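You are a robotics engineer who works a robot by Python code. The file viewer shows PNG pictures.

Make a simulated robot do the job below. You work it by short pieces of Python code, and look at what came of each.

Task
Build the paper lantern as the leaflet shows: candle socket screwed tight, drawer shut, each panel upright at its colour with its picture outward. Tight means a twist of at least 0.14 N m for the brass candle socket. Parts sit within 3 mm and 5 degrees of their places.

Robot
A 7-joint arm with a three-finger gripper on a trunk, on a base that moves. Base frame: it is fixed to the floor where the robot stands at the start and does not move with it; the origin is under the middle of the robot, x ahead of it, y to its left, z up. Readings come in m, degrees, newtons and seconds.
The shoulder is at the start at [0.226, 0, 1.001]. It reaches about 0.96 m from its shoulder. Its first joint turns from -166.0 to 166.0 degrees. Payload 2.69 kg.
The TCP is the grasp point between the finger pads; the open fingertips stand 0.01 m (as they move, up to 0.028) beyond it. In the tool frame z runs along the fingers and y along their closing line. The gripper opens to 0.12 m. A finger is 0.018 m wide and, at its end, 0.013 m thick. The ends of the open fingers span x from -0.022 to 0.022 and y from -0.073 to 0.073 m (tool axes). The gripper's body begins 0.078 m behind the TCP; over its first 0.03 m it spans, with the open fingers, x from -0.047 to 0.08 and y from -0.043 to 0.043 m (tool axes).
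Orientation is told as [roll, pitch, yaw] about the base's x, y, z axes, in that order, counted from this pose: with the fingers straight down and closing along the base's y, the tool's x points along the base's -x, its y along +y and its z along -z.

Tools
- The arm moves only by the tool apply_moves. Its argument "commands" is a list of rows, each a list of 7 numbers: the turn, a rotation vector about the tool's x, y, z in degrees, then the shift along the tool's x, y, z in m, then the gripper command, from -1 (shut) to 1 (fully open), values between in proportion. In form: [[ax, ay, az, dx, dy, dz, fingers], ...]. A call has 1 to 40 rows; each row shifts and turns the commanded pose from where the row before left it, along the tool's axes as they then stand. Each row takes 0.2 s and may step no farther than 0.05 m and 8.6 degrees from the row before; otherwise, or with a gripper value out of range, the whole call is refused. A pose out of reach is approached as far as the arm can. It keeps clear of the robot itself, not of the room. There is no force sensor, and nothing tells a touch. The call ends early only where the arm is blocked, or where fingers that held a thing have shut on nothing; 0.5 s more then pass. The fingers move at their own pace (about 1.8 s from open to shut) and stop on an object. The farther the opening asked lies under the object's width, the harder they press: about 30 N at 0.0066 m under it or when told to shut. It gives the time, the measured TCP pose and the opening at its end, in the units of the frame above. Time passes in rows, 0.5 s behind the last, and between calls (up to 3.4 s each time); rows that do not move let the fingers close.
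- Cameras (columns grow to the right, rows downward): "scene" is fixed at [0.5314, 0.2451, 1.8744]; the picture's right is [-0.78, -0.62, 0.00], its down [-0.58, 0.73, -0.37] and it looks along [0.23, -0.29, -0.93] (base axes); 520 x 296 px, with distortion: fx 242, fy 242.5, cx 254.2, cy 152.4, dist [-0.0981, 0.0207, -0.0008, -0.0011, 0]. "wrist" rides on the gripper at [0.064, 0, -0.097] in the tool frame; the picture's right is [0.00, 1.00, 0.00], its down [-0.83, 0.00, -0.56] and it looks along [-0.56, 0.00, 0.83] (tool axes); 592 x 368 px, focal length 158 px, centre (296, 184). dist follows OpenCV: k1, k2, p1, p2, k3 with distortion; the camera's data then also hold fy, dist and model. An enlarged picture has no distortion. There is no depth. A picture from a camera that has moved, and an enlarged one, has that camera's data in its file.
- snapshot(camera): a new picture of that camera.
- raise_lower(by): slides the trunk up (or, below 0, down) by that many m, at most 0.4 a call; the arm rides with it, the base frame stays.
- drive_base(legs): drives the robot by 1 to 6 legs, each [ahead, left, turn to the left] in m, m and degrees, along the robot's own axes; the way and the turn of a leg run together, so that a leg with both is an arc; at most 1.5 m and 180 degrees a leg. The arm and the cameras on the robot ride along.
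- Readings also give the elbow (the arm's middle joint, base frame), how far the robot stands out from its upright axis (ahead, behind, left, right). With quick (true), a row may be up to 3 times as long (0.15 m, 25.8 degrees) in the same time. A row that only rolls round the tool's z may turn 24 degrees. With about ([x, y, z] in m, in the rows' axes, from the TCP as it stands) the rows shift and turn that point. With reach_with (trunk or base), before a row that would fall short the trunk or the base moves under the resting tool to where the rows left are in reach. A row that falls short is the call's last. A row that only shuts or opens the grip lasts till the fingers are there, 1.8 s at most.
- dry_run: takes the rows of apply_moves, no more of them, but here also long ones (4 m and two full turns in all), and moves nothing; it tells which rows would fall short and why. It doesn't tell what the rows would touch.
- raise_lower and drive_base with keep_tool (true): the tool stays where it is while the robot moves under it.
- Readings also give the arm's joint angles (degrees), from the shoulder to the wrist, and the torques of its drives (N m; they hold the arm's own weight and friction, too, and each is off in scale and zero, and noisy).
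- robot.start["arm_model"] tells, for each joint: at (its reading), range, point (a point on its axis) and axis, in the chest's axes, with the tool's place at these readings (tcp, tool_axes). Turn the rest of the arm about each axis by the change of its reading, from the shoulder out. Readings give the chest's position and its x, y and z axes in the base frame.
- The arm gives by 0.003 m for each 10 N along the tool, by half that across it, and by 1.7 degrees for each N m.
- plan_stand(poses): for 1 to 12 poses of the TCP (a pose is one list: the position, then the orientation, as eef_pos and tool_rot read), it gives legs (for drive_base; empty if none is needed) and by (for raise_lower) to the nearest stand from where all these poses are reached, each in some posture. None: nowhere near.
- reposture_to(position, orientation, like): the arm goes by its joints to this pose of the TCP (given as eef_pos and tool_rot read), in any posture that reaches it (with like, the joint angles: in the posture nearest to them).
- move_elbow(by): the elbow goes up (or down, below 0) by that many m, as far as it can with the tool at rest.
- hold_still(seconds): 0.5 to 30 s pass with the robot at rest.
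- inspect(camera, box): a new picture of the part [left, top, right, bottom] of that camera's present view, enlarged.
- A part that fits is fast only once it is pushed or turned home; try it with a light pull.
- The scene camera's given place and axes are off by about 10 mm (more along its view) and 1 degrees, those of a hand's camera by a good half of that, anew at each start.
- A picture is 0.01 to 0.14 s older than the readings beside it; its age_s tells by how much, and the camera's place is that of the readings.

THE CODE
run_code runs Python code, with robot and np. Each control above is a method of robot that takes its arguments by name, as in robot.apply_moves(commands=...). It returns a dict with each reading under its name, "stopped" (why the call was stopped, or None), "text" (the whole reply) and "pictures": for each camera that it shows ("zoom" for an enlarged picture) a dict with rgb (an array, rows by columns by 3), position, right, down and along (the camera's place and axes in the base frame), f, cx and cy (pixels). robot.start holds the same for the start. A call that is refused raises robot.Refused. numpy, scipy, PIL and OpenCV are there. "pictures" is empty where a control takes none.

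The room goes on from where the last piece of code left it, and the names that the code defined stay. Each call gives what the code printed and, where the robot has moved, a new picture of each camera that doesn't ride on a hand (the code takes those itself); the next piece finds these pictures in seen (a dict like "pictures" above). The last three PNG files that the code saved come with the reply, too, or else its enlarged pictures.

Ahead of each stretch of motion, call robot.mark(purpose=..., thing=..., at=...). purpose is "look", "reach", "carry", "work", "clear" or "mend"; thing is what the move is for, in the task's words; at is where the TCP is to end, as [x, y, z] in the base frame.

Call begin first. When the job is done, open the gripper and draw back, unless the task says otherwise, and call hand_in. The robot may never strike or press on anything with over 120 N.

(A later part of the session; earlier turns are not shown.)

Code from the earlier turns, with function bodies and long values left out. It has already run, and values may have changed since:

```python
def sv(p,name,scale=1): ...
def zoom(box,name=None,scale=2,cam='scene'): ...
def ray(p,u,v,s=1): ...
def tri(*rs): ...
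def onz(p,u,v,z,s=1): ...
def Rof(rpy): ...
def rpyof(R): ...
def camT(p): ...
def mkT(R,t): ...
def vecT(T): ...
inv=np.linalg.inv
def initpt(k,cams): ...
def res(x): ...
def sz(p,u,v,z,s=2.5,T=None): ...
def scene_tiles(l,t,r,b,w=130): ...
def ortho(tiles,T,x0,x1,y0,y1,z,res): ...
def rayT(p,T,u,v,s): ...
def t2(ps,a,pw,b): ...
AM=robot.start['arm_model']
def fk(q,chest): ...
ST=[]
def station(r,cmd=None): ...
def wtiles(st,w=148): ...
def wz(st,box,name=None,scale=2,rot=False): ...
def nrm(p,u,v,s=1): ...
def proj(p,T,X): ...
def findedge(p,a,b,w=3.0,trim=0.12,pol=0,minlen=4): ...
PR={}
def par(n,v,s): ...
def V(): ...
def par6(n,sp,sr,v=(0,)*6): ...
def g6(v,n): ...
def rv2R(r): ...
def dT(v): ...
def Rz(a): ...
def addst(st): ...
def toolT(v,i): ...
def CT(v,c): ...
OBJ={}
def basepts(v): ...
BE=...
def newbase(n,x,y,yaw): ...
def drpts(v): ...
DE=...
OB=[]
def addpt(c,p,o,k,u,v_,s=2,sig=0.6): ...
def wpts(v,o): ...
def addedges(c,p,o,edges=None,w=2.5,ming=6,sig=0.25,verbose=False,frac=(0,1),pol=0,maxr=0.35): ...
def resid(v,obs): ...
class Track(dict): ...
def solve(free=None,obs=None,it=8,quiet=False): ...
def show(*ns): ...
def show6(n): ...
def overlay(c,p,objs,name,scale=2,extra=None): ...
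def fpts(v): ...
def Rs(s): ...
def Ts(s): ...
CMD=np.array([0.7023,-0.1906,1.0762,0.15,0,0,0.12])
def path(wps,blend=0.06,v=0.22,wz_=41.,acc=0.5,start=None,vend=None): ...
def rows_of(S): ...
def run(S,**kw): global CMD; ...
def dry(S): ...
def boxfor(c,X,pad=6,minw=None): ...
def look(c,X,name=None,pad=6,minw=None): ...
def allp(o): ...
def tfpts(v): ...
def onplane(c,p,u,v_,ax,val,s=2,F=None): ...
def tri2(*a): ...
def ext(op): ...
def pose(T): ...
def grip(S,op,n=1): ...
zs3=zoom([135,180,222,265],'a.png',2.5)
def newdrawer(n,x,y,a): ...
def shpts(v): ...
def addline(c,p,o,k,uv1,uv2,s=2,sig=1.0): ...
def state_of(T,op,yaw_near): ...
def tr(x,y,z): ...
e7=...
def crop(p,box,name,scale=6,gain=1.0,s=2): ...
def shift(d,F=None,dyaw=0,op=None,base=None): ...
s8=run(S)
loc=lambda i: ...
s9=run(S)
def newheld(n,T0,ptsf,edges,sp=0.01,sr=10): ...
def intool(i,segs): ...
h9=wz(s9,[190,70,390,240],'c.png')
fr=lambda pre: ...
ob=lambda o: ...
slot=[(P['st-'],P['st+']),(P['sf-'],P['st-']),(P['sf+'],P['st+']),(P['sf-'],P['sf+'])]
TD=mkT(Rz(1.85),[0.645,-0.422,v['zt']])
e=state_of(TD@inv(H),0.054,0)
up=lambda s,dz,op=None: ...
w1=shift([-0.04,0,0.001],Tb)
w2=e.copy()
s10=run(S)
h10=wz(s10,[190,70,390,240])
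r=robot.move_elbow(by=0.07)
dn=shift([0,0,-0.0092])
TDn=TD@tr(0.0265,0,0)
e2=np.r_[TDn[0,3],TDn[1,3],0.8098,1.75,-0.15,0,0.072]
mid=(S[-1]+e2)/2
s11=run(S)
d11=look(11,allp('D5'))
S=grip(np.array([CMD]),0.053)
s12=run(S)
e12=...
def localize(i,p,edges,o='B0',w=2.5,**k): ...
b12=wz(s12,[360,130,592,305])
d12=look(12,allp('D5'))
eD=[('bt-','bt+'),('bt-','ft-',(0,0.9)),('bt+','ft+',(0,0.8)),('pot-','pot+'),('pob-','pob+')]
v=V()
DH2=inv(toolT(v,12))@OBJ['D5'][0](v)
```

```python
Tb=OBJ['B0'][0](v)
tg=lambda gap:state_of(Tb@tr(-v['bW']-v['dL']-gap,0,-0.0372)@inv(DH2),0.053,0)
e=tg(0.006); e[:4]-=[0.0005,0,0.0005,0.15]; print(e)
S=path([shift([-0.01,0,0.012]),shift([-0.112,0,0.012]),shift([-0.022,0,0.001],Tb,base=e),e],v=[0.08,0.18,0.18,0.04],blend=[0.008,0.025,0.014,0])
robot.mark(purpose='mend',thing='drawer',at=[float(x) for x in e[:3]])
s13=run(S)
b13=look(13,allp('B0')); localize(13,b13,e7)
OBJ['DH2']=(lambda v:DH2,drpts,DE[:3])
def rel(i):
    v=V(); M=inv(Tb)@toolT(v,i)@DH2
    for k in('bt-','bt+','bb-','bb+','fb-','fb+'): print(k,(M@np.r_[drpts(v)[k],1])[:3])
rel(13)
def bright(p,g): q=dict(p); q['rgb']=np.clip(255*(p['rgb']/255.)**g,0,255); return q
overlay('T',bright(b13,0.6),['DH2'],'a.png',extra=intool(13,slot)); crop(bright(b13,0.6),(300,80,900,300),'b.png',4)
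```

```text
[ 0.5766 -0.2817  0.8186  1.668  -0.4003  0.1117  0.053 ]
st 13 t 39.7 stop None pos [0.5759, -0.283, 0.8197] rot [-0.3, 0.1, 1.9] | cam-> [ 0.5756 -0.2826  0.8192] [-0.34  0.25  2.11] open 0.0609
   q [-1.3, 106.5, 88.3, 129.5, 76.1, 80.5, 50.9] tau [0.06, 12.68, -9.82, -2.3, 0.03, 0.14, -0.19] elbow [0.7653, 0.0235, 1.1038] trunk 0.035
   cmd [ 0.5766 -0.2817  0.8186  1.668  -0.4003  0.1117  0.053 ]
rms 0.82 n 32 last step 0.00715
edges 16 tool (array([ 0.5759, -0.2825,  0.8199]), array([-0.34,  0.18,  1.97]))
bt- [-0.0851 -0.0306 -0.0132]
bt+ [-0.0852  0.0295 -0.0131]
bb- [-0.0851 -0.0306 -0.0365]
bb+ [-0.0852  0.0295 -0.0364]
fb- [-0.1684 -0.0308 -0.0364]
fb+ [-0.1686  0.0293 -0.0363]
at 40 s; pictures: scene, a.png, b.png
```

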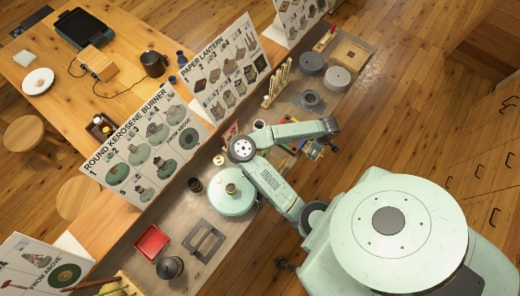

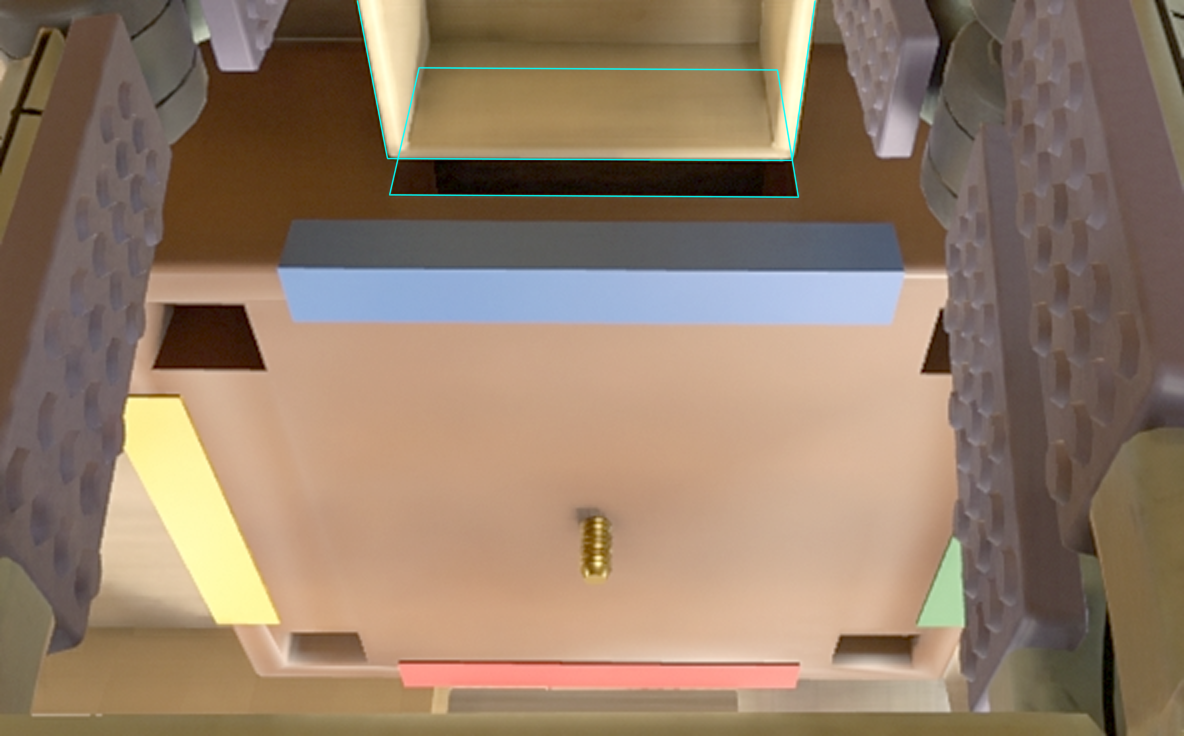

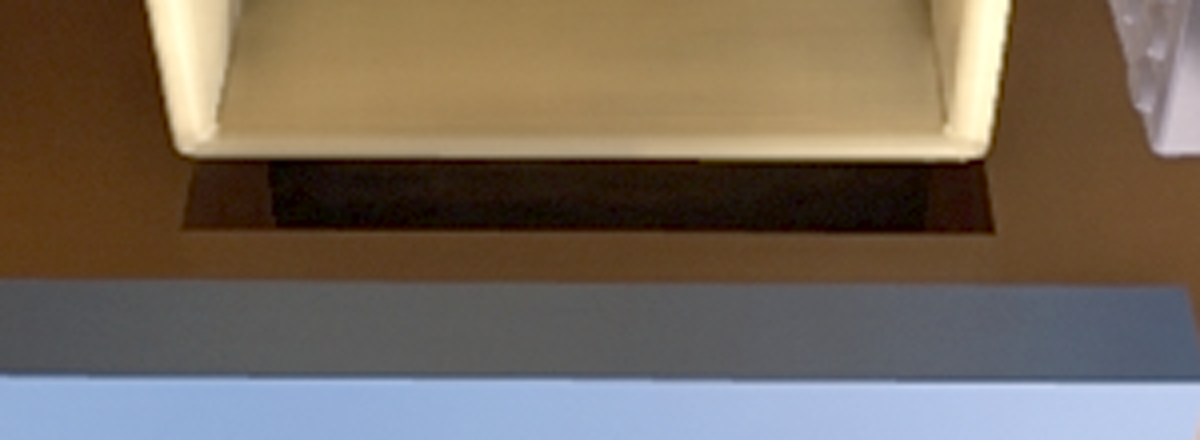

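```python
S=path([shift([0.004,0.0006,-0.0006],Tb),shift([0.0105,0.0006,-0.0006],Tb)],v=[0.02,0.02],blend=0.001)
robot.mark(purpose='work',thing='drawer',at=[0.613,-0.281,0.818])
s14=run(S)
b14=look(14,allp('B0')); localize(14,b14,e7); rel(14)
overlay('T',bright(b14,0.6),['DH2'],'a.png',extra=intool(14,slot)); crop(bright(b14,0.6),(300,80,900,300),'b.png',4)
```

```text
st 14 t 40.6 stop None pos [0.5824, -0.2818, 0.8207] rot [-0.4, 0.8, 1.7] | cam-> [ 0.5814 -0.2826  0.8194] [-0.4   0.82  1.93] open 0.0609
   q [-2.5, 106.1, 88.2, 129.0, 75.8, 80.5, 52.9] tau [-4.28, 14.8, -9.27, -4.94, 2.03, 1.78, -0.12] elbow [0.7668, 0.0313, 1.1008] trunk 0.035
   cmd [ 0.5871 -0.2808  0.818   1.668  -0.4003  0.1117  0.053 ]
rms 0.85 n 30 last step 0.00931
edges 15 tool (array([ 0.5824, -0.2811,  0.8202]), array([-0.39,  0.76,  1.76]))
bt- [-0.0788 -0.0296 -0.0134]
bt+ [-0.0787  0.0305 -0.0134]
bb- [-0.079  -0.0296 -0.0367]
bb+ [-0.079   0.0305 -0.0367]
fb- [-0.1624 -0.0296 -0.0358]
fb+ [-0.1623  0.0306 -0.0358]
at 41 s; pictures: scene, a.png, b.png
```

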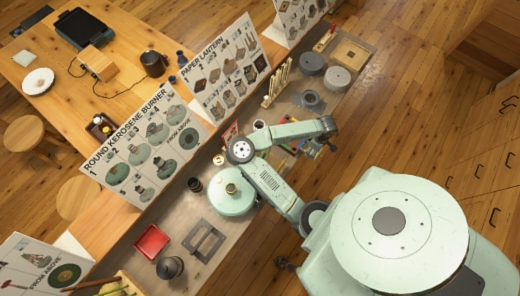

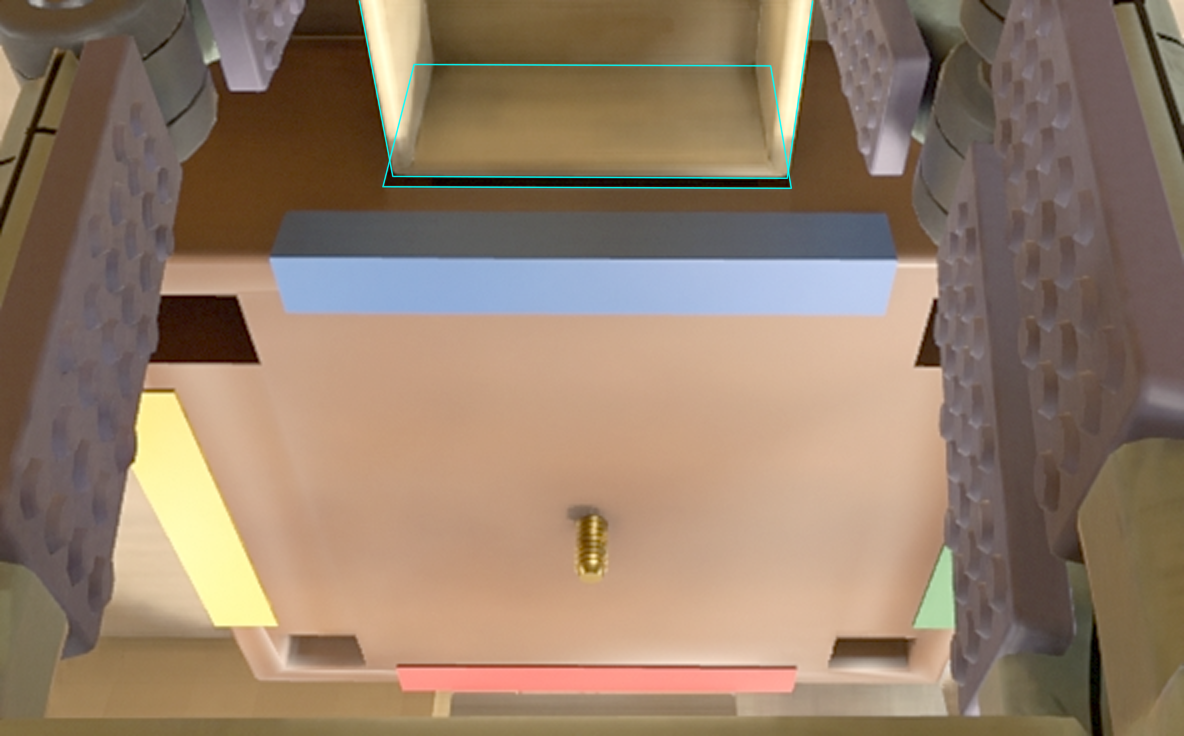

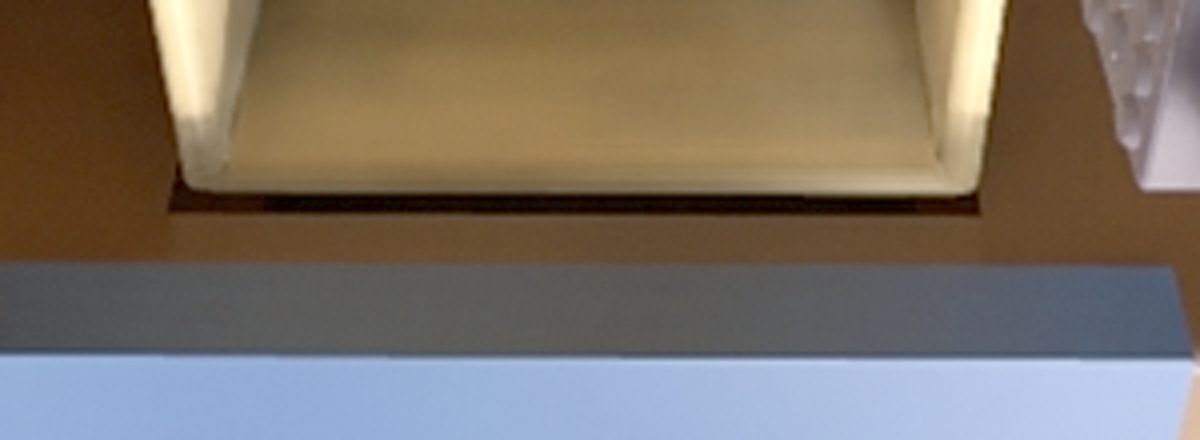

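```python
def jac(st):
    q=st['r']['joint angles']; ch=np.array(st['r']['chest position']); T=np.eye(4); J=[]; Tt,_=fk(q,ch)
    for i in range(7):
        p=np.array(AM['point'][i]); a=np.array(AM['axis'][i]); a=a/np.linalg.norm(a)
        pw=(T@np.r_[p,1])[:3]+ch; aw=T[:3,:3]@a; J.append(np.r_[np.cross(aw,Tt[:3,3]-pw),aw])
        R=rv2R(a*np.radians(q[i]-AM['at'][i])); T=T@mkT(R,p-R@p)
    return np.array(J)
def wrench(a,b):
    d=np.array(a['r']['joint torques'])-np.array(b['r']['joint torques']); w=1/np.array([.5,.7,.5,.5,.1,.1,.04])
    return np.linalg.lstsq(jac(a)*w[:,None],d*w,rcond=None)[0]
print('robot exerts',wrench(s14,s13),wrench(s9,s8))
v=V();P=wpts(v,'B0')
q=bright(b12,0.55); crop(q,(780,30,1120,140),'a.png',7)
for z in(-0.035,-0.036,-0.037,-0.038): print(z,(proj(b12,CT(v,12),(Tb@[-0.078,0.031,z,1])[:3])[0]+.5-[390,15])*7)
print('top',(proj(b12,CT(v,12),P['st+'])[0]+.5-[390,15])*7)
zz=wz(s14,[240,205,339,266]); crop(bright(zz,0.6),(160,250,1060,480),'b.png',3)
zs14=look('S',np.array([[0.6,-0.28,0.81],[0.66,-0.28,0.81]]),'c.png')
```

```text
robot exerts [11.3615  3.8862  1.539  -0.7555  0.076  -0.0599] [18.0842  4.4419  6.652  -0.7705 -0.2511 -0.083 ]
-0.035 [[427.0751 128.8887]]
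-0.036 [[403.0946 121.966 ]]
-0.037 [[379.4534 115.1412]]
-0.038 [[356.1445 108.4123]]
top [[1086.4502  320.3752]]
at 41 s; pictures: a.png, b.png, c.png
```

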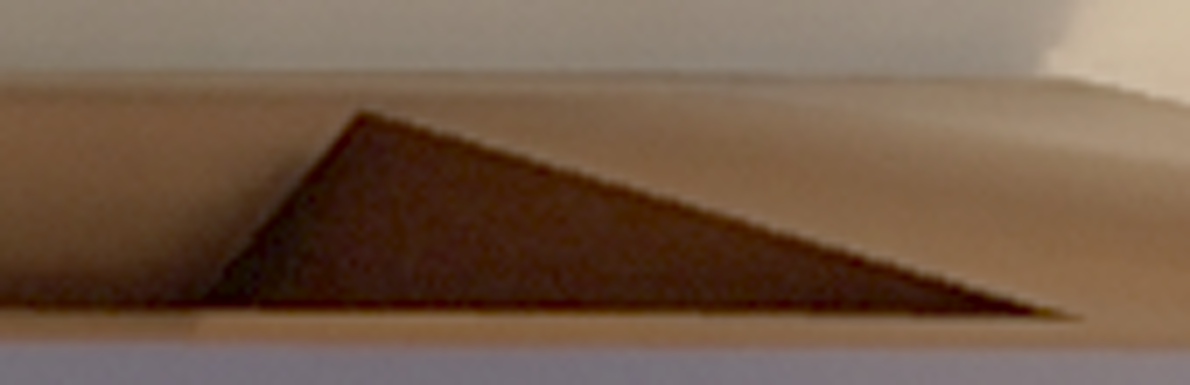

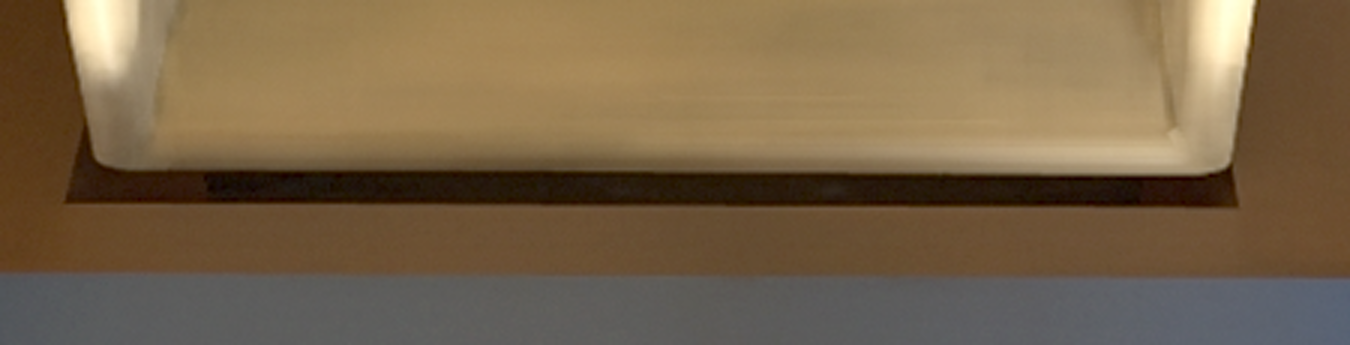

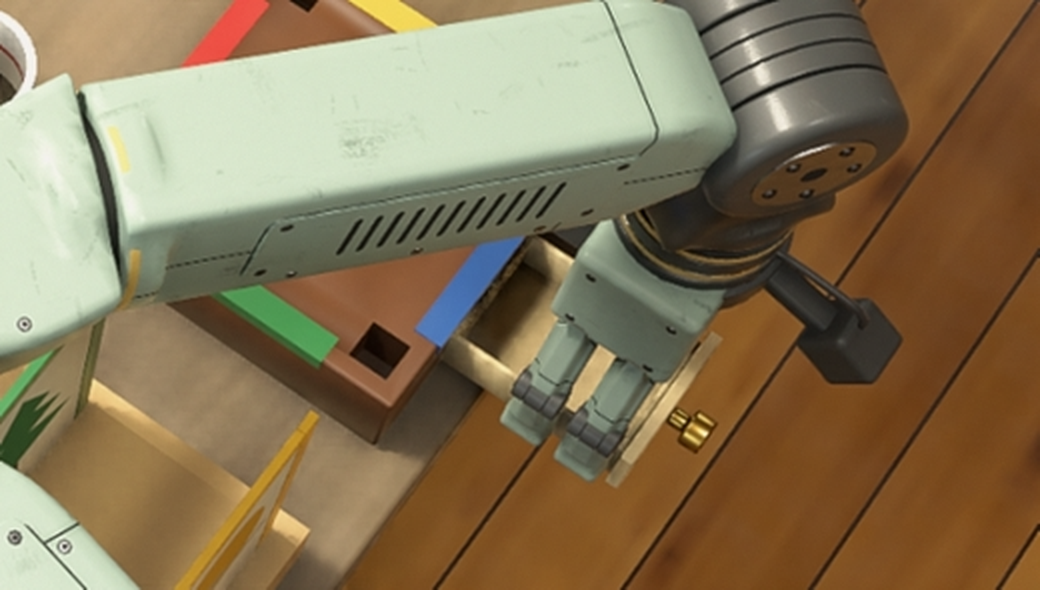

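```python
S=path([shift([-0.0062,-0.0004,0],Tb)],v=0.02)
robot.mark(purpose='mend',thing='drawer',at=[float(x) for x in S[-1,:3]])
s15=run(S)
b15=look(15,allp('B0')); localize(15,b15,e7); rel(15)
zz=wz(s15,[240,205,339,266]); crop(bright(zz,0.6),(160,250,1060,480),'b.png',3)
```

```text
st 15 t 41.2 stop None pos [0.5814, -0.2808, 0.8203] rot [-0.3, 0.1, 1.9] | cam-> [ 0.5807 -0.2817  0.82  ] [-0.36  0.    2.2 ] open 0.0609
   q [-2.0, 106.4, 88.3, 129.4, 76.2, 80.6, 51.7] tau [-0.35, 13.61, -10.18, -2.05, 0.1, 0.09, -0.1] elbow [0.7665, 0.0286, 1.1044] trunk 0.035
   cmd [ 0.5809 -0.2814  0.818   1.668  -0.4003  0.1117  0.053 ]
rms 0.87 n 32 last step 0.019
edges 16 tool (array([ 0.5813, -0.2807,  0.8198]), array([-0.38,  0.17,  2.01]))
bt- [-0.0796 -0.029  -0.0132]
bt+ [-0.0798  0.0311 -0.0132]
bb- [-0.0796 -0.029  -0.0365]
bb+ [-0.0798  0.0311 -0.0365]
fb- [-0.163  -0.0293 -0.0365]
fb+ [-0.1632  0.0308 -0.0364]
at 41 s; pictures: scene, b.png
```

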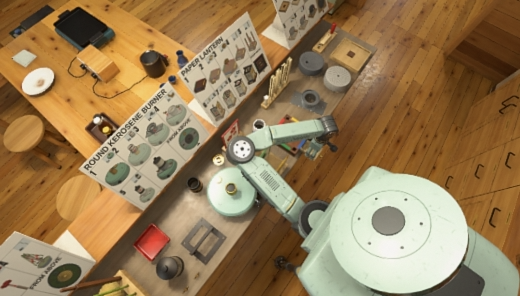

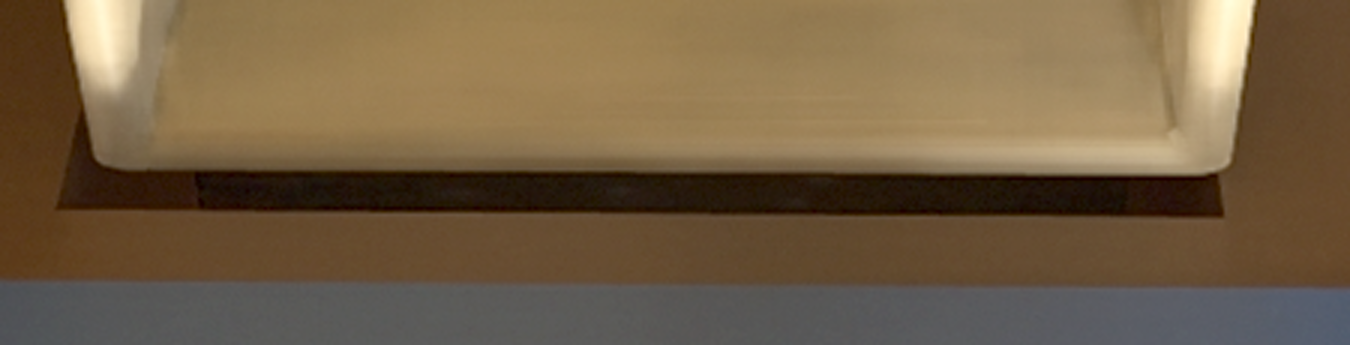

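```python
v=V()
for st in ST[2:]:
    a=state_of(toolT(v,st['i']),0,st['cmd'][3]); d=a-st['cmd']
    print(st['i'],st['cmd'][:4],np.round(d[:3]*1000,1),np.round(d[3:6],2))
J=jac(s15).T
for d in([1,0,0],[0,1,0],[0,0,-1]): print(d,np.degrees(np.linalg.pinv(J)@np.r_[d,0,0,0])*0.01)
print(tg(0.0))
```

```text
2 [  0.8568   0.3646   0.94   287.4365] [-0.5  0.1 -0.6] [0.4  0.12 0.21]
3 [  0.8698   0.3657   0.8098 287.4371] [0.  2.2 2.2] [ 0.37  0.14 -0.03]
4 [  0.8804   0.3177   0.852  283.1657] [-0.   0.6  0.6] [0.18 0.14 0.1 ]
5 [  0.8882   0.3184   0.8095 282.9144] [0.4 1.6 0.8] [0.4  0.07 0.12]
6 [ 0.55   -0.2828  0.91    1.4   ] [1.2 0.1 0.4] [ 0.09 -0.06 -0.11]
7 [ 0.5617 -0.2824  0.8224  1.8638] [0.1 0.3 0.4] [ 0.16  0.25 -0.02]
8 [ 0.5802 -0.2823  0.8213  1.8638] [0.5 0.  1.2] [ 0.19  0.26 -0.07]
9 [ 0.6132 -0.281   0.8208  1.8638] [-7.1  0.  -2.2] [0.04 0.13 1.02]
10 [ 0.6977 -0.4201  0.8229  1.9006] [ 0.5 -0.   0.8] [ 0.09 -0.25 -0.05]
11 [ 0.6715 -0.4211  0.8098  1.75  ] [0.  0.3 2.4] [ 0.21 -0.17  0.2 ]
12 [ 0.6715 -0.4211  0.8098  1.75  ] [0.4 0.1 2.3] [ 0.22 -0.25  0.11]
13 [ 0.5766 -0.2817  0.8186  1.668 ] [-0.6 -0.8  1.3] [0.31 0.05 0.05]
14 [ 0.5871 -0.2808  0.818   1.668 ] [-4.7 -0.3  2.2] [ 0.09 -0.02  0.64]
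15 [ 0.5809 -0.2814  0.818   1.668 ] [0.4 0.6 1.8] [0.34 0.02 0.04]
[1, 0, 0] [-0.952  -0.2199  0.123  -0.8004  0.114   0.2348  1.7364]
[0, 1, 0] [-1.5932  0.0539 -0.4365  1.6413 -0.0526 -0.0985 -0.0957]
[0, 0, -1] [ 0.2688 -0.5997  1.4248  0.27    1.3814 -0.7596 -0.3432]
[ 0.5831 -0.2815  0.8191  1.818  -0.4003  0.1117  0.053 ]
at 41 s; pictures: none, as the robot has not moved
```

```python
S=path([shift([0.0003,-0.0005,-0.0006],Tb),shift([0.0055,-0.0005,-0.0006],Tb)],v=[0.003,0.012],blend=0.0002)
robot.mark(purpose='work',thing='drawer',at=[0.613,-0.281,0.818])
s16=run(S)
b16=look(16,allp('B0')); localize(16,b16,e7); rel(16); print(wrench(s16,s13))
zz=wz(s16,[240,205,339,266]); crop(bright(zz,0.6),(160,250,1060,480),'b.png',3)
```

```text
st 16 t 42.2 stop None pos [0.5829, -0.2816, 0.8204] rot [-0.4, 0.6, 1.7] | cam-> [ 0.5825 -0.2809  0.821 ] [-0.46  0.68  1.86] open 0.0609
   q [-2.4, 106.2, 88.2, 129.1, 75.9, 80.6, 52.7] tau [-3.84, 14.23, -9.46, -4.28, 1.26, 1.57, -0.17] elbow [0.7642, 0.0305, 1.1034] trunk 0.035
   cmd [ 0.5864 -0.2817  0.8174  1.668  -0.4003  0.1117  0.053 ]
rms 0.88 n 32 last step 0.0047
edges 16 tool (array([ 0.5823, -0.2812,  0.8202]), array([-0.39,  0.56,  1.74]))
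bt- [-0.0789 -0.0298 -0.0133]
bt+ [-0.0788  0.0304 -0.0133]
bb- [-0.079  -0.0297 -0.0366]
bb+ [-0.079   0.0304 -0.0366]
fb- [-0.1624 -0.0296 -0.036 ]
fb+ [-0.1623  0.0305 -0.036 ]
[ 9.5019  4.7306  2.4816 -0.6807  0.3881 -0.0156]
at 42 s; pictures: scene, b.png
```

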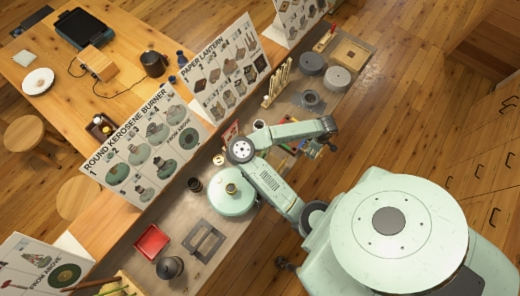

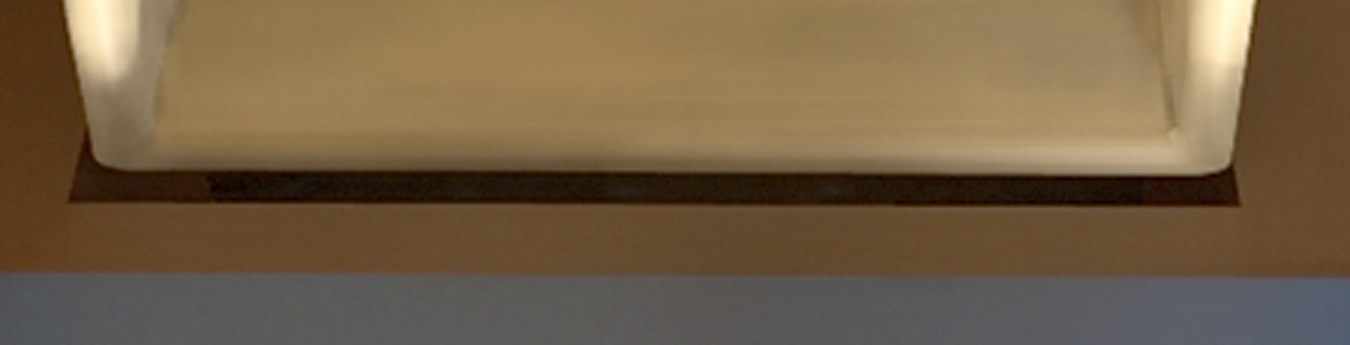

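```python
S=path([shift([-0.0014,-0.0005,0],Tb),shift([-0.0014,-0.0018,0],Tb)],v=[0.008,0.003],blend=0.0002)
robot.mark(purpose='mend',thing='drawer',at=[float(x) for x in S[-1,:3]])
s17=run(S)
b17=look(17,allp('B0')); localize(17,b17,e7); rel(17); print(wrench(s17,s13))
zz=wz(s17,[240,205,339,266]); crop(bright(zz,0.6),(160,250,1060,480),'b.png',3)
```

```text
st 17 t 43.1 stop None pos [0.5832, -0.2823, 0.8192] rot [-0.1, 0.6, 1.8] | cam-> [ 0.5833 -0.282   0.8207] [-0.21  0.67  1.98] open 0.0609
   q [-2.1, 106.2, 88.4, 128.8, 75.9, 80.7, 52.6] tau [-3.47, 14.2, -10.4, -4.99, 1.72, 0.85, -0.13] elbow [0.7651, 0.0272, 1.1027] trunk 0.035
   cmd [ 0.585  -0.2835  0.8174  1.668  -0.4003  0.1117  0.053 ]
rms 0.92 n 32 last step 0.0108
edges 16 tool (array([ 0.5824, -0.282 ,  0.8196]), array([-0.21,  0.52,  1.8 ]))
bt- [-0.0788 -0.0306 -0.0139]
bt+ [-0.0787  0.0296 -0.0137]
bb- [-0.0789 -0.0305 -0.0372]
bb+ [-0.0789  0.0296 -0.037 ]
fb- [-0.1623 -0.0304 -0.0366]
fb+ [-0.1622  0.0297 -0.0364]
[ 9.5981  2.4114  2.9199 -0.9883  0.4598 -0.0519]
at 43 s; pictures: scene, b.png
```

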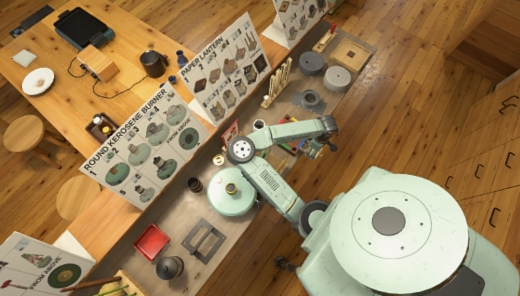

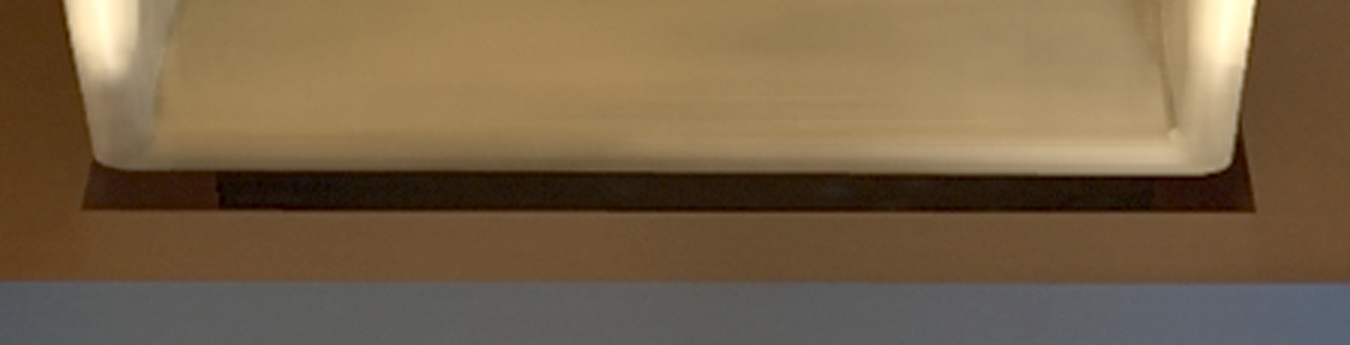

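```python
S=path([shift([-0.0003,0.0009,0.0012],Tb),shift([-0.0003,0.0009,0.0028],Tb)],v=[0.006,0.003],blend=0.0002)
robot.mark(purpose='mend',thing='drawer',at=[float(x) for x in S[-1,:3]])
s18=run(S)
b18=look(18,allp('B0')); localize(18,b18,e7); rel(18); print(wrench(s18,s13))
zz=wz(s18,[240,205,339,266]); crop(bright(zz,0.6),(160,250,1060,480),'b.png',3)
```

```text
st 18 t 44.1 stop None pos [0.5849, -0.283, 0.8211] rot [-0.3, 0.3, 2.0] | cam-> [ 0.5836 -0.2831  0.8219] [-0.37  0.36  2.24] open 0.0609
   q [-2.1, 106.4, 88.1, 128.7, 75.9, 80.9, 52.5] tau [-1.08, 13.82, -11.36, -2.6, 0.35, -0.05, -0.16] elbow [0.7625, 0.031, 1.1049] trunk 0.035
   cmd [ 0.5847 -0.2826  0.8202  1.668  -0.4003  0.1117  0.053 ]
rms 0.80 n 32 last step 0.0109
edges 16 tool (array([ 0.5845, -0.2825,  0.8216]), array([-0.29,  0.34,  2.04]))
bt- [-0.0765 -0.0308 -0.0117]
bt+ [-0.0768  0.0293 -0.0115]
bb- [-0.0766 -0.0308 -0.035 ]
bb+ [-0.0768  0.0293 -0.0349]
fb- [-0.1599 -0.0311 -0.0347]
fb+ [-0.1602  0.029  -0.0345]
[ 1.6971  3.6152  4.4389 -1.1826  0.2386 -0.0261]
at 44 s; pictures: scene, b.png
```

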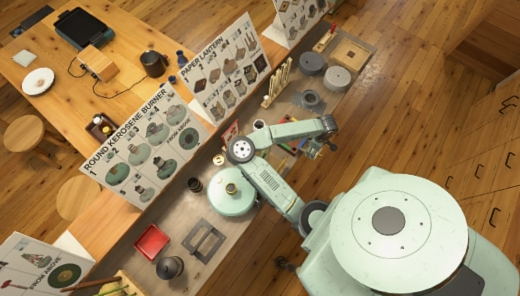

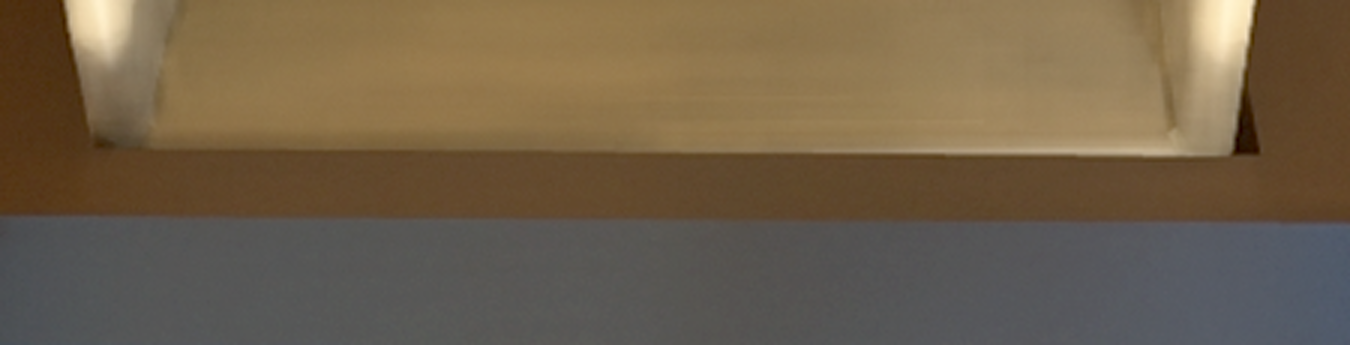

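```python
S=path([shift([0.006,0.0004,-0.0005],Tb),shift([0.029,0.0004,-0.0006],Tb)],v=[0.02,0.035],blend=0.002)
robot.mark(purpose='work',thing='drawer',at=[float(x) for x in S[-1,:3]])
s19=run(S); print(wrench(s19,s13))
sv(s19['w'],'a.png',2); zs=look('S',np.array([[0.6,-0.28,0.81],[0.66,-0.28,0.81]]),'c.png')
```

```text
st 19 t 45.6 stop None pos [0.6138, -0.2816, 0.8215] rot [-0.3, 0.2, 1.9] | cam-> [ 0.6131 -0.2817  0.8208] [-0.32  0.11  2.25] open 0.0609
   q [-4.7, 105.8, 88.5, 126.4, 76.3, 81.5, 57.3] tau [0.21, 13.26, -10.74, -2.93, 0.27, 0.01, -0.03] elbow [0.7649, 0.0426, 1.0988] trunk 0.035
   cmd [ 0.6137 -0.2813  0.8196  1.668  -0.4003  0.1117  0.053 ]
[ 0.8875 -1.4853  2.3217  0.1296  0.0827 -0.1608]
at 46 s; pictures: scene, a.png, c.png
```

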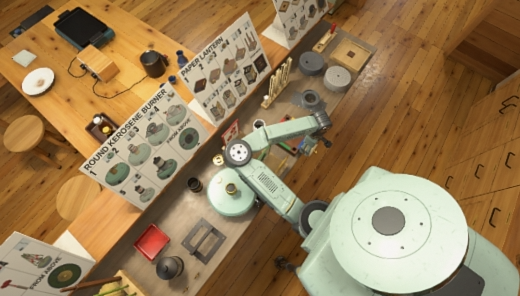

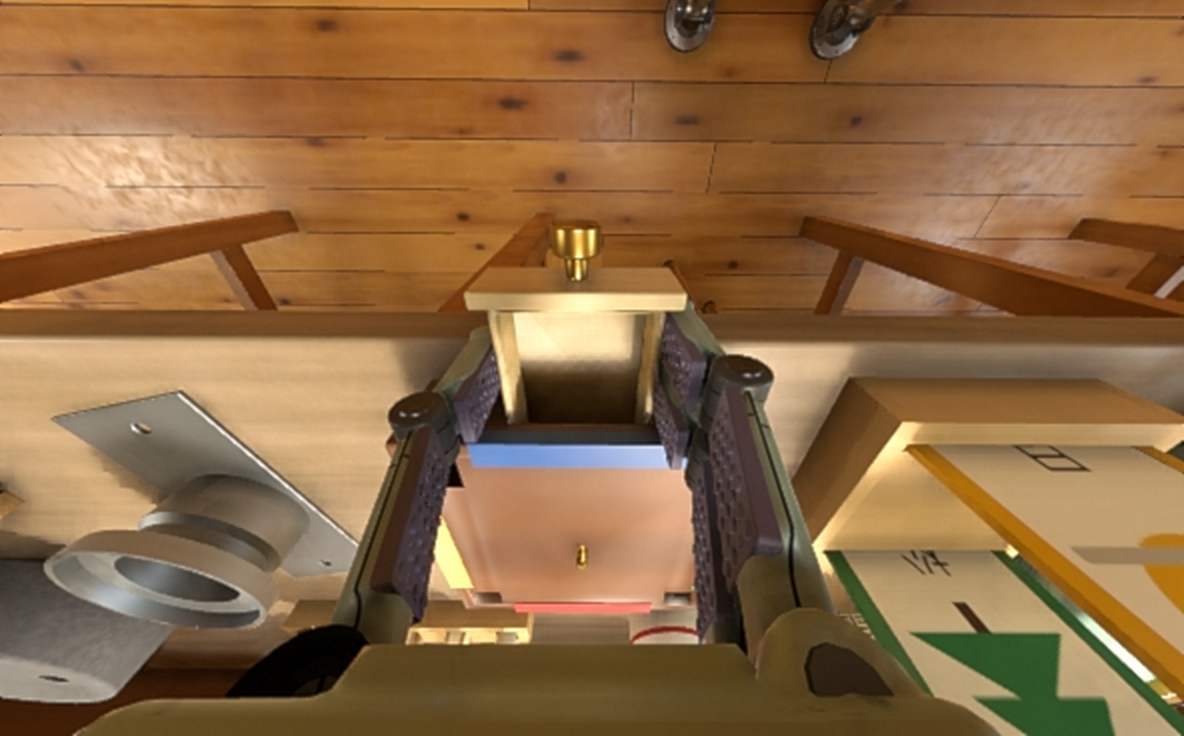

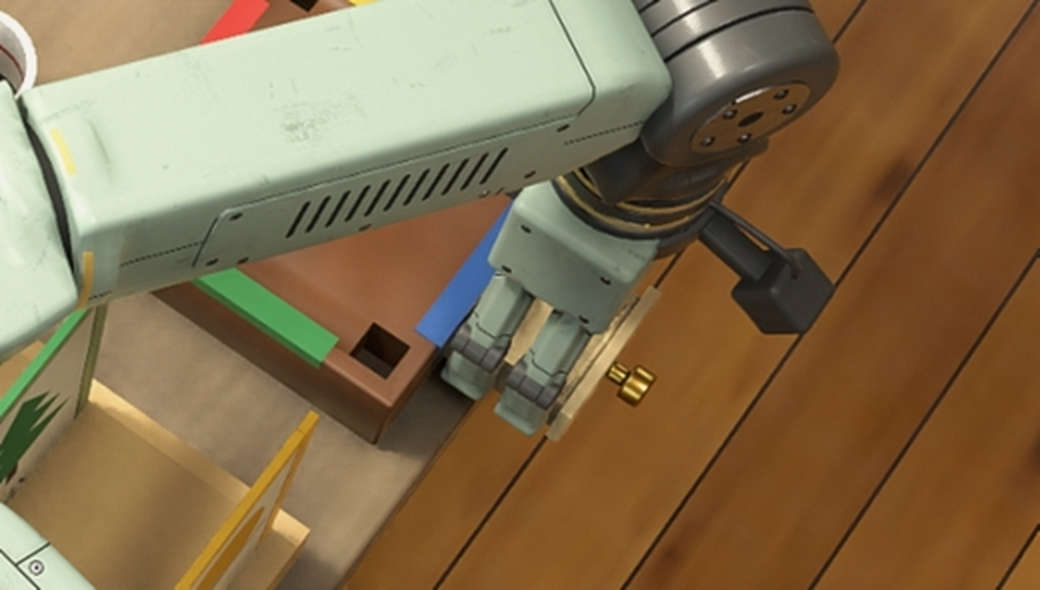

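```python
v=V(); H=OBJ['DH'][0](v)
print('knob in drawer frame',onplane('T',h9,540,40,1,-0.008,F=H),onplane('T',h9,541,35,2,0.0145,F=H),onplane('T',h9,636,35,2,0.0145,F=H))
S=grip(np.array([CMD]),0.084); c=S[-1].copy()
S=np.vstack([S,path([shift([-0.06,0,-0.004],Tb,base=c),shift([-0.084,0,-0.006],Tb,base=c,op=0.07),shift([-0.086,-0.029,-0.006],Tb,base=c,op=0.046),shift([-0.075,-0.0295,-0.006],Tb,base=c,op=0.046),shift([-0.029,-0.0295,-0.005],Tb,base=c,op=0.046)],start=c,v=[0.12,0.1,0.05,0.03,0.04],blend=[0.01,0.008,0.005,0.003,0])[1:]])
robot.mark(purpose='work',thing='drawer',at=[float(x) for x in S[-1,:3]])
s20=run(S); print(wrench(s20,s13))
sv(s20['w'],'a.png',2); z20=wz(s20,[250,170,400,263],'b.png'); zs=look('S',np.array([[0.6,-0.28,0.81],[0.66,-0.28,0.81]]),'c.png')
```

```text
knob in drawer frame [-0.0239 -0.008   0.0116] [-0.0237 -0.0075  0.0145] [-0.0238  0.0077  0.0145]
st 20 t 49.6 stop None pos [0.5867, -0.3121, 0.8156] rot [-0.5, 0.2, 1.7] | cam-> [ 0.5857 -0.312   0.8166] [-0.37  0.16  1.97] open 0.0462
   q [2.4, 105.9, 90.0, 123.9, 76.8, 80.7, 53.1] tau [-0.9, 13.66, -10.55, -2.44, 0.1, 0.18, -0.09] elbow [0.7652, -0.0006, 1.0987] trunk 0.035
   cmd [ 0.5856 -0.3117  0.8146  1.668  -0.4003  0.1117  0.046 ]
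[ 1.6578  2.7702  2.8933 -0.6414  0.3097 -0.1001]
at 50 s; pictures: scene, a.png, b.png, c.png
```

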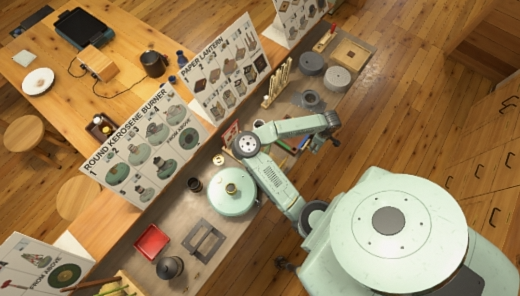

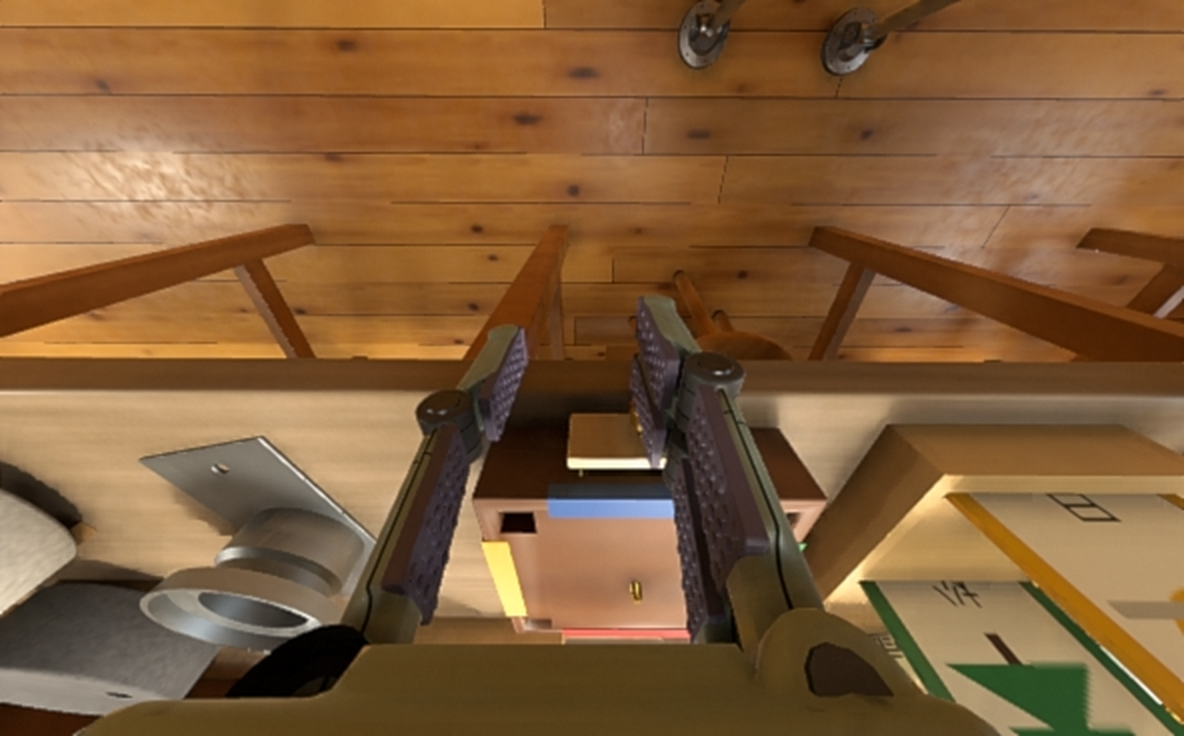

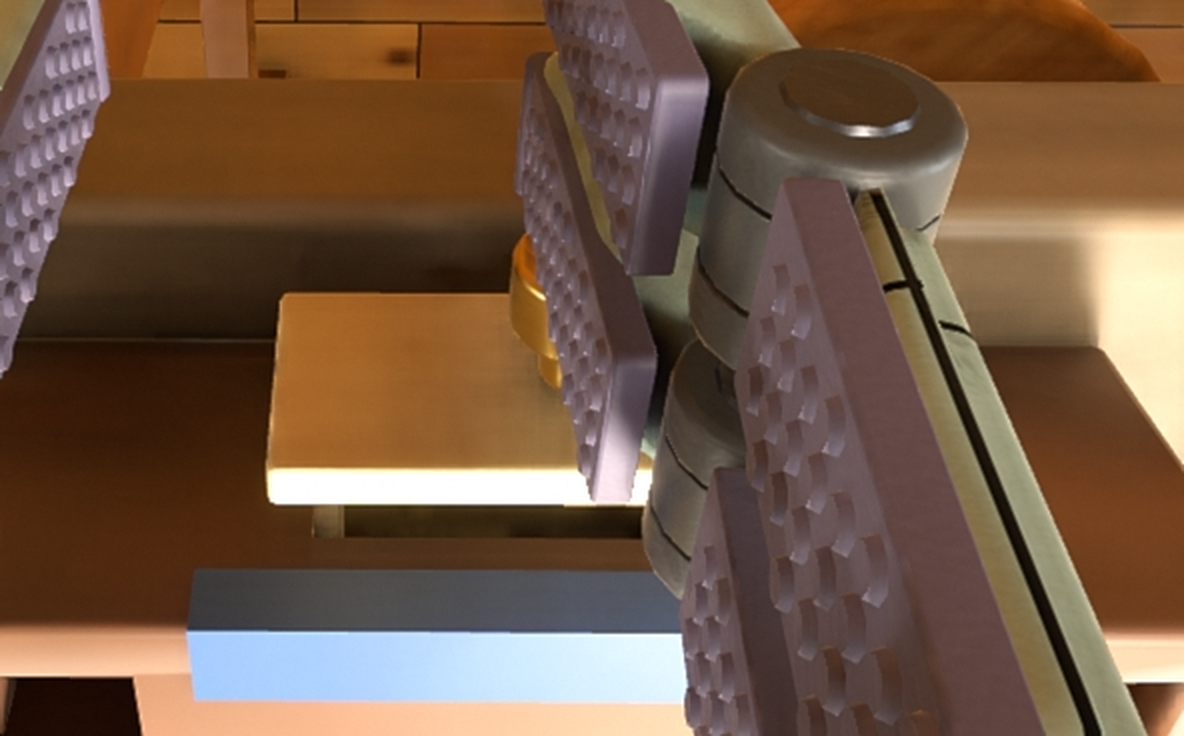

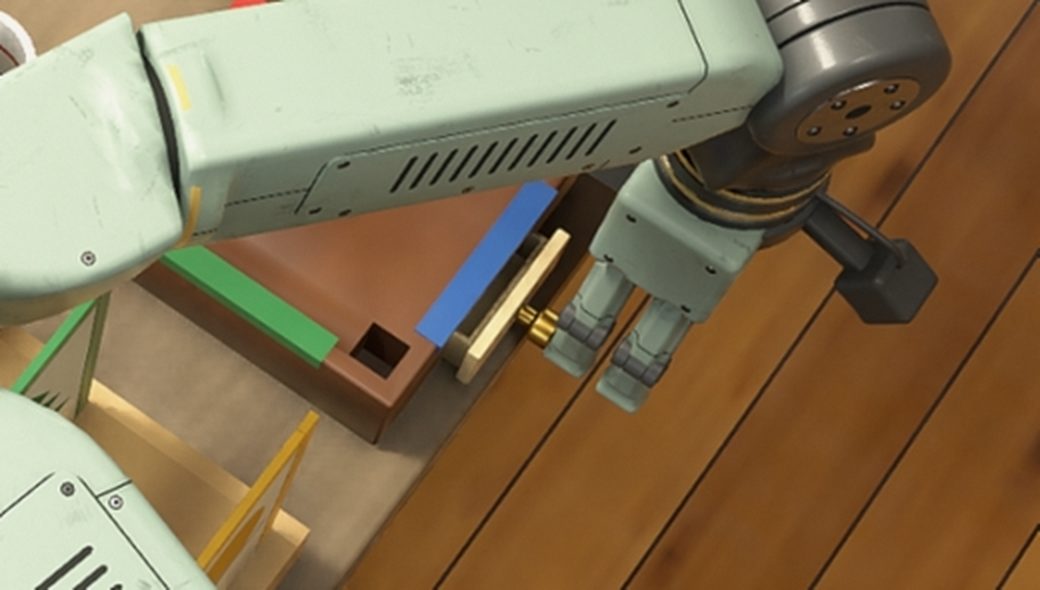

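```python
print('plate inner top edge',onplane(20,z20,400,504,2,-0.008,F=Tb))
S=path([shift([0.0148,0,0],Tb)],v=0.02)
robot.mark(purpose='work',thing='drawer',at=[float(x) for x in S[-1,:3]])
s21=run(S); print(wrench(s21,s20))
z21=wz(s21,[250,170,400,263],'b.png'); zs=look('S',np.array([[0.6,-0.28,0.81],[0.66,-0.28,0.81]]),'c.png')
```

```text
plate inner top edge [-0.0892 -0.0211 -0.008 ]
st 21 t 50.7 stop None pos [0.5961, -0.3121, 0.8168] rot [-0.5, 0.6, 1.9] | cam-> [ 0.5947 -0.3118  0.8175] [-0.47  0.64  2.22] open 0.0456
   q [1.2, 105.6, 90.1, 123.0, 76.6, 80.8, 55.0] tau [-5.94, 16.57, -9.69, -5.93, 2.43, 2.28, 0.27] elbow [0.7652, 0.0081, 1.099] trunk 0.035
   cmd [ 0.6004 -0.3112  0.8146  1.668  -0.4003  0.1117  0.046 ]
[13.6674  2.5622  2.6416 -0.1029  0.1312 -0.3605]
at 51 s; pictures: scene, b.png, c.png
```

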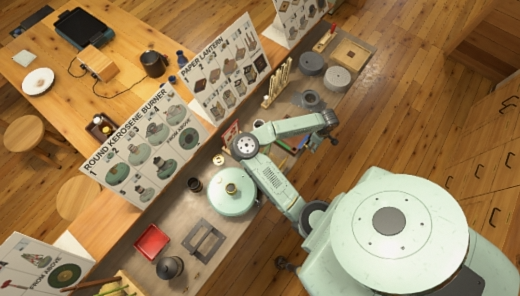

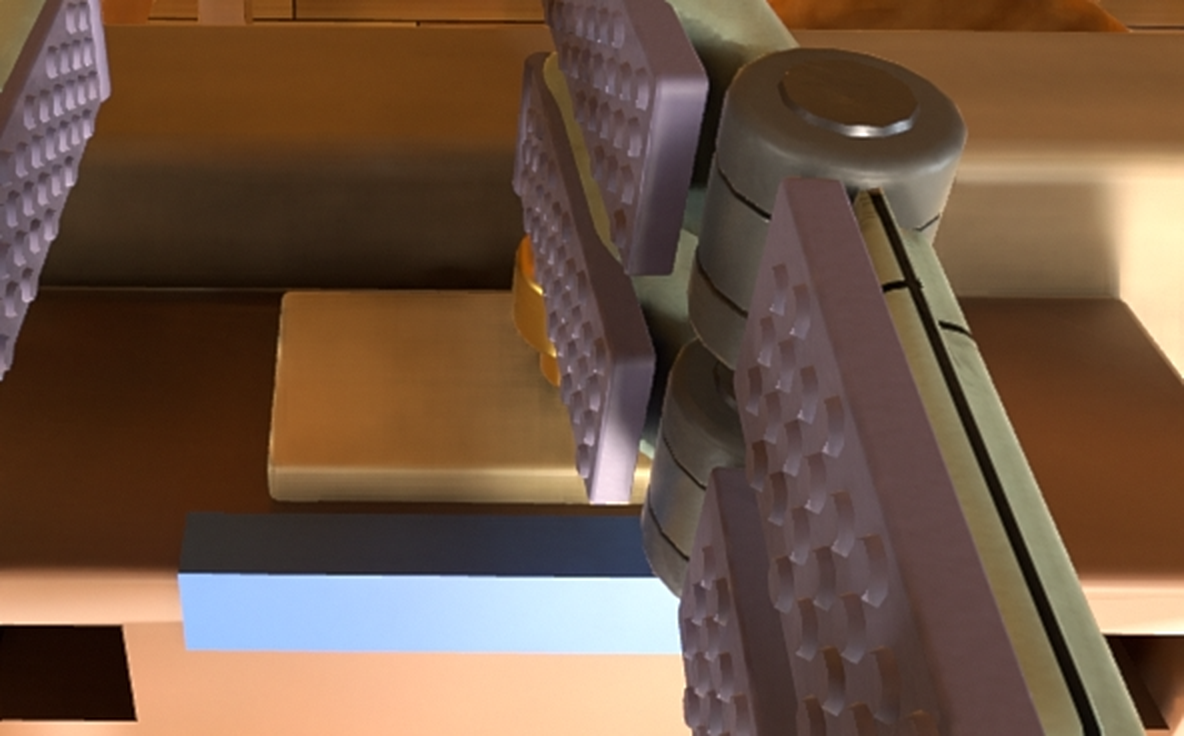

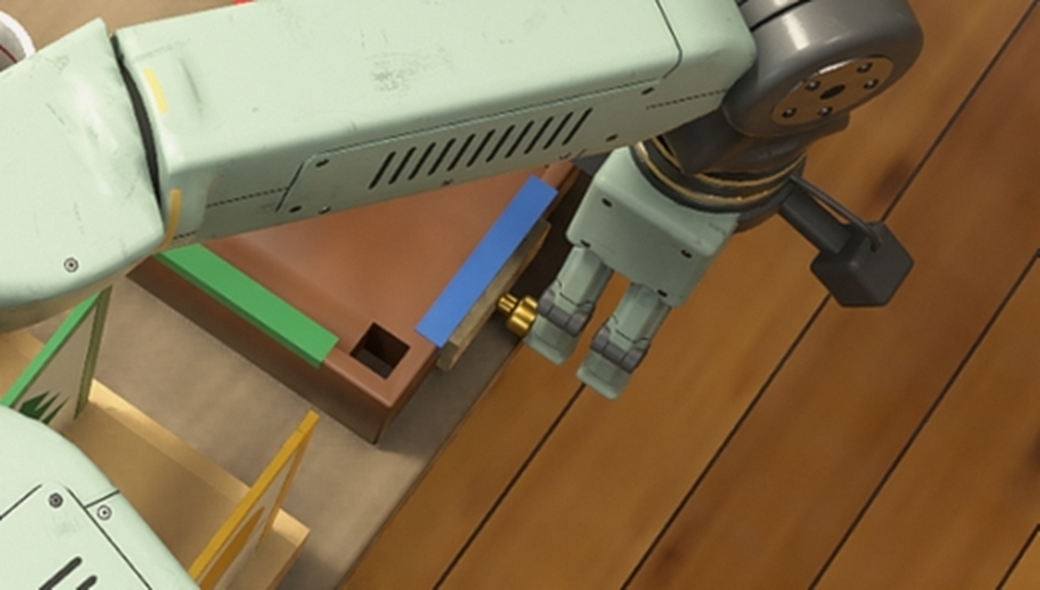

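```python
v=V(); T3=toolT(v,3)
crop(zs3,(400,120,780,500),'a.png',6,1.2,2.5)
def boxsegs(T,x0,x1,y0,y1,z0,z1):
    C=[(T@[x,y,z,1])[:3] for x in(x0,x1) for y in(y0,y1) for z in(z0,z1)]
    return [(C[i],C[j]) for i in range(8) for j in range(i) if bin(i^j).count('1')==1]
overlay('S',zs3,[],'b.png',scale=3,extra=boxsegs(T3,-.047,.08,-.043,.043,-.108,-.078))
for uv in[(572,186),(646,220),(632,250),(620,210),(560,210)]:
    print(uv,[onplane('S',zs3,*uv,1,y,2.5,F=T3) for y in(-.02,0,.02)])
```

```text
(572, 186) [array([-0.0424, -0.02  , -0.2102]), array([-0.0443,  0.    , -0.1592]), array([-0.0461,  0.02  , -0.1082])]
(646, 220) [array([-0.0449, -0.02  , -0.106 ]), array([-0.0469,  0.    , -0.0488]), array([-0.0489,  0.02  ,  0.0083])]
(632, 250) [array([-0.03  , -0.02  , -0.1044]), array([-0.0311,  0.    , -0.0472]), array([-0.0322,  0.02  ,  0.0101])]
(620, 210) [array([-0.0432, -0.02  , -0.144 ]), array([-0.0451,  0.    , -0.0891]), array([-0.047 ,  0.02  , -0.0342])]
(560, 210) [array([-0.0316, -0.02  , -0.2095]), array([-0.0328,  0.    , -0.1585]), array([-0.034 ,  0.02  , -0.1075])]
at 51 s; pictures: a.png, b.png
```

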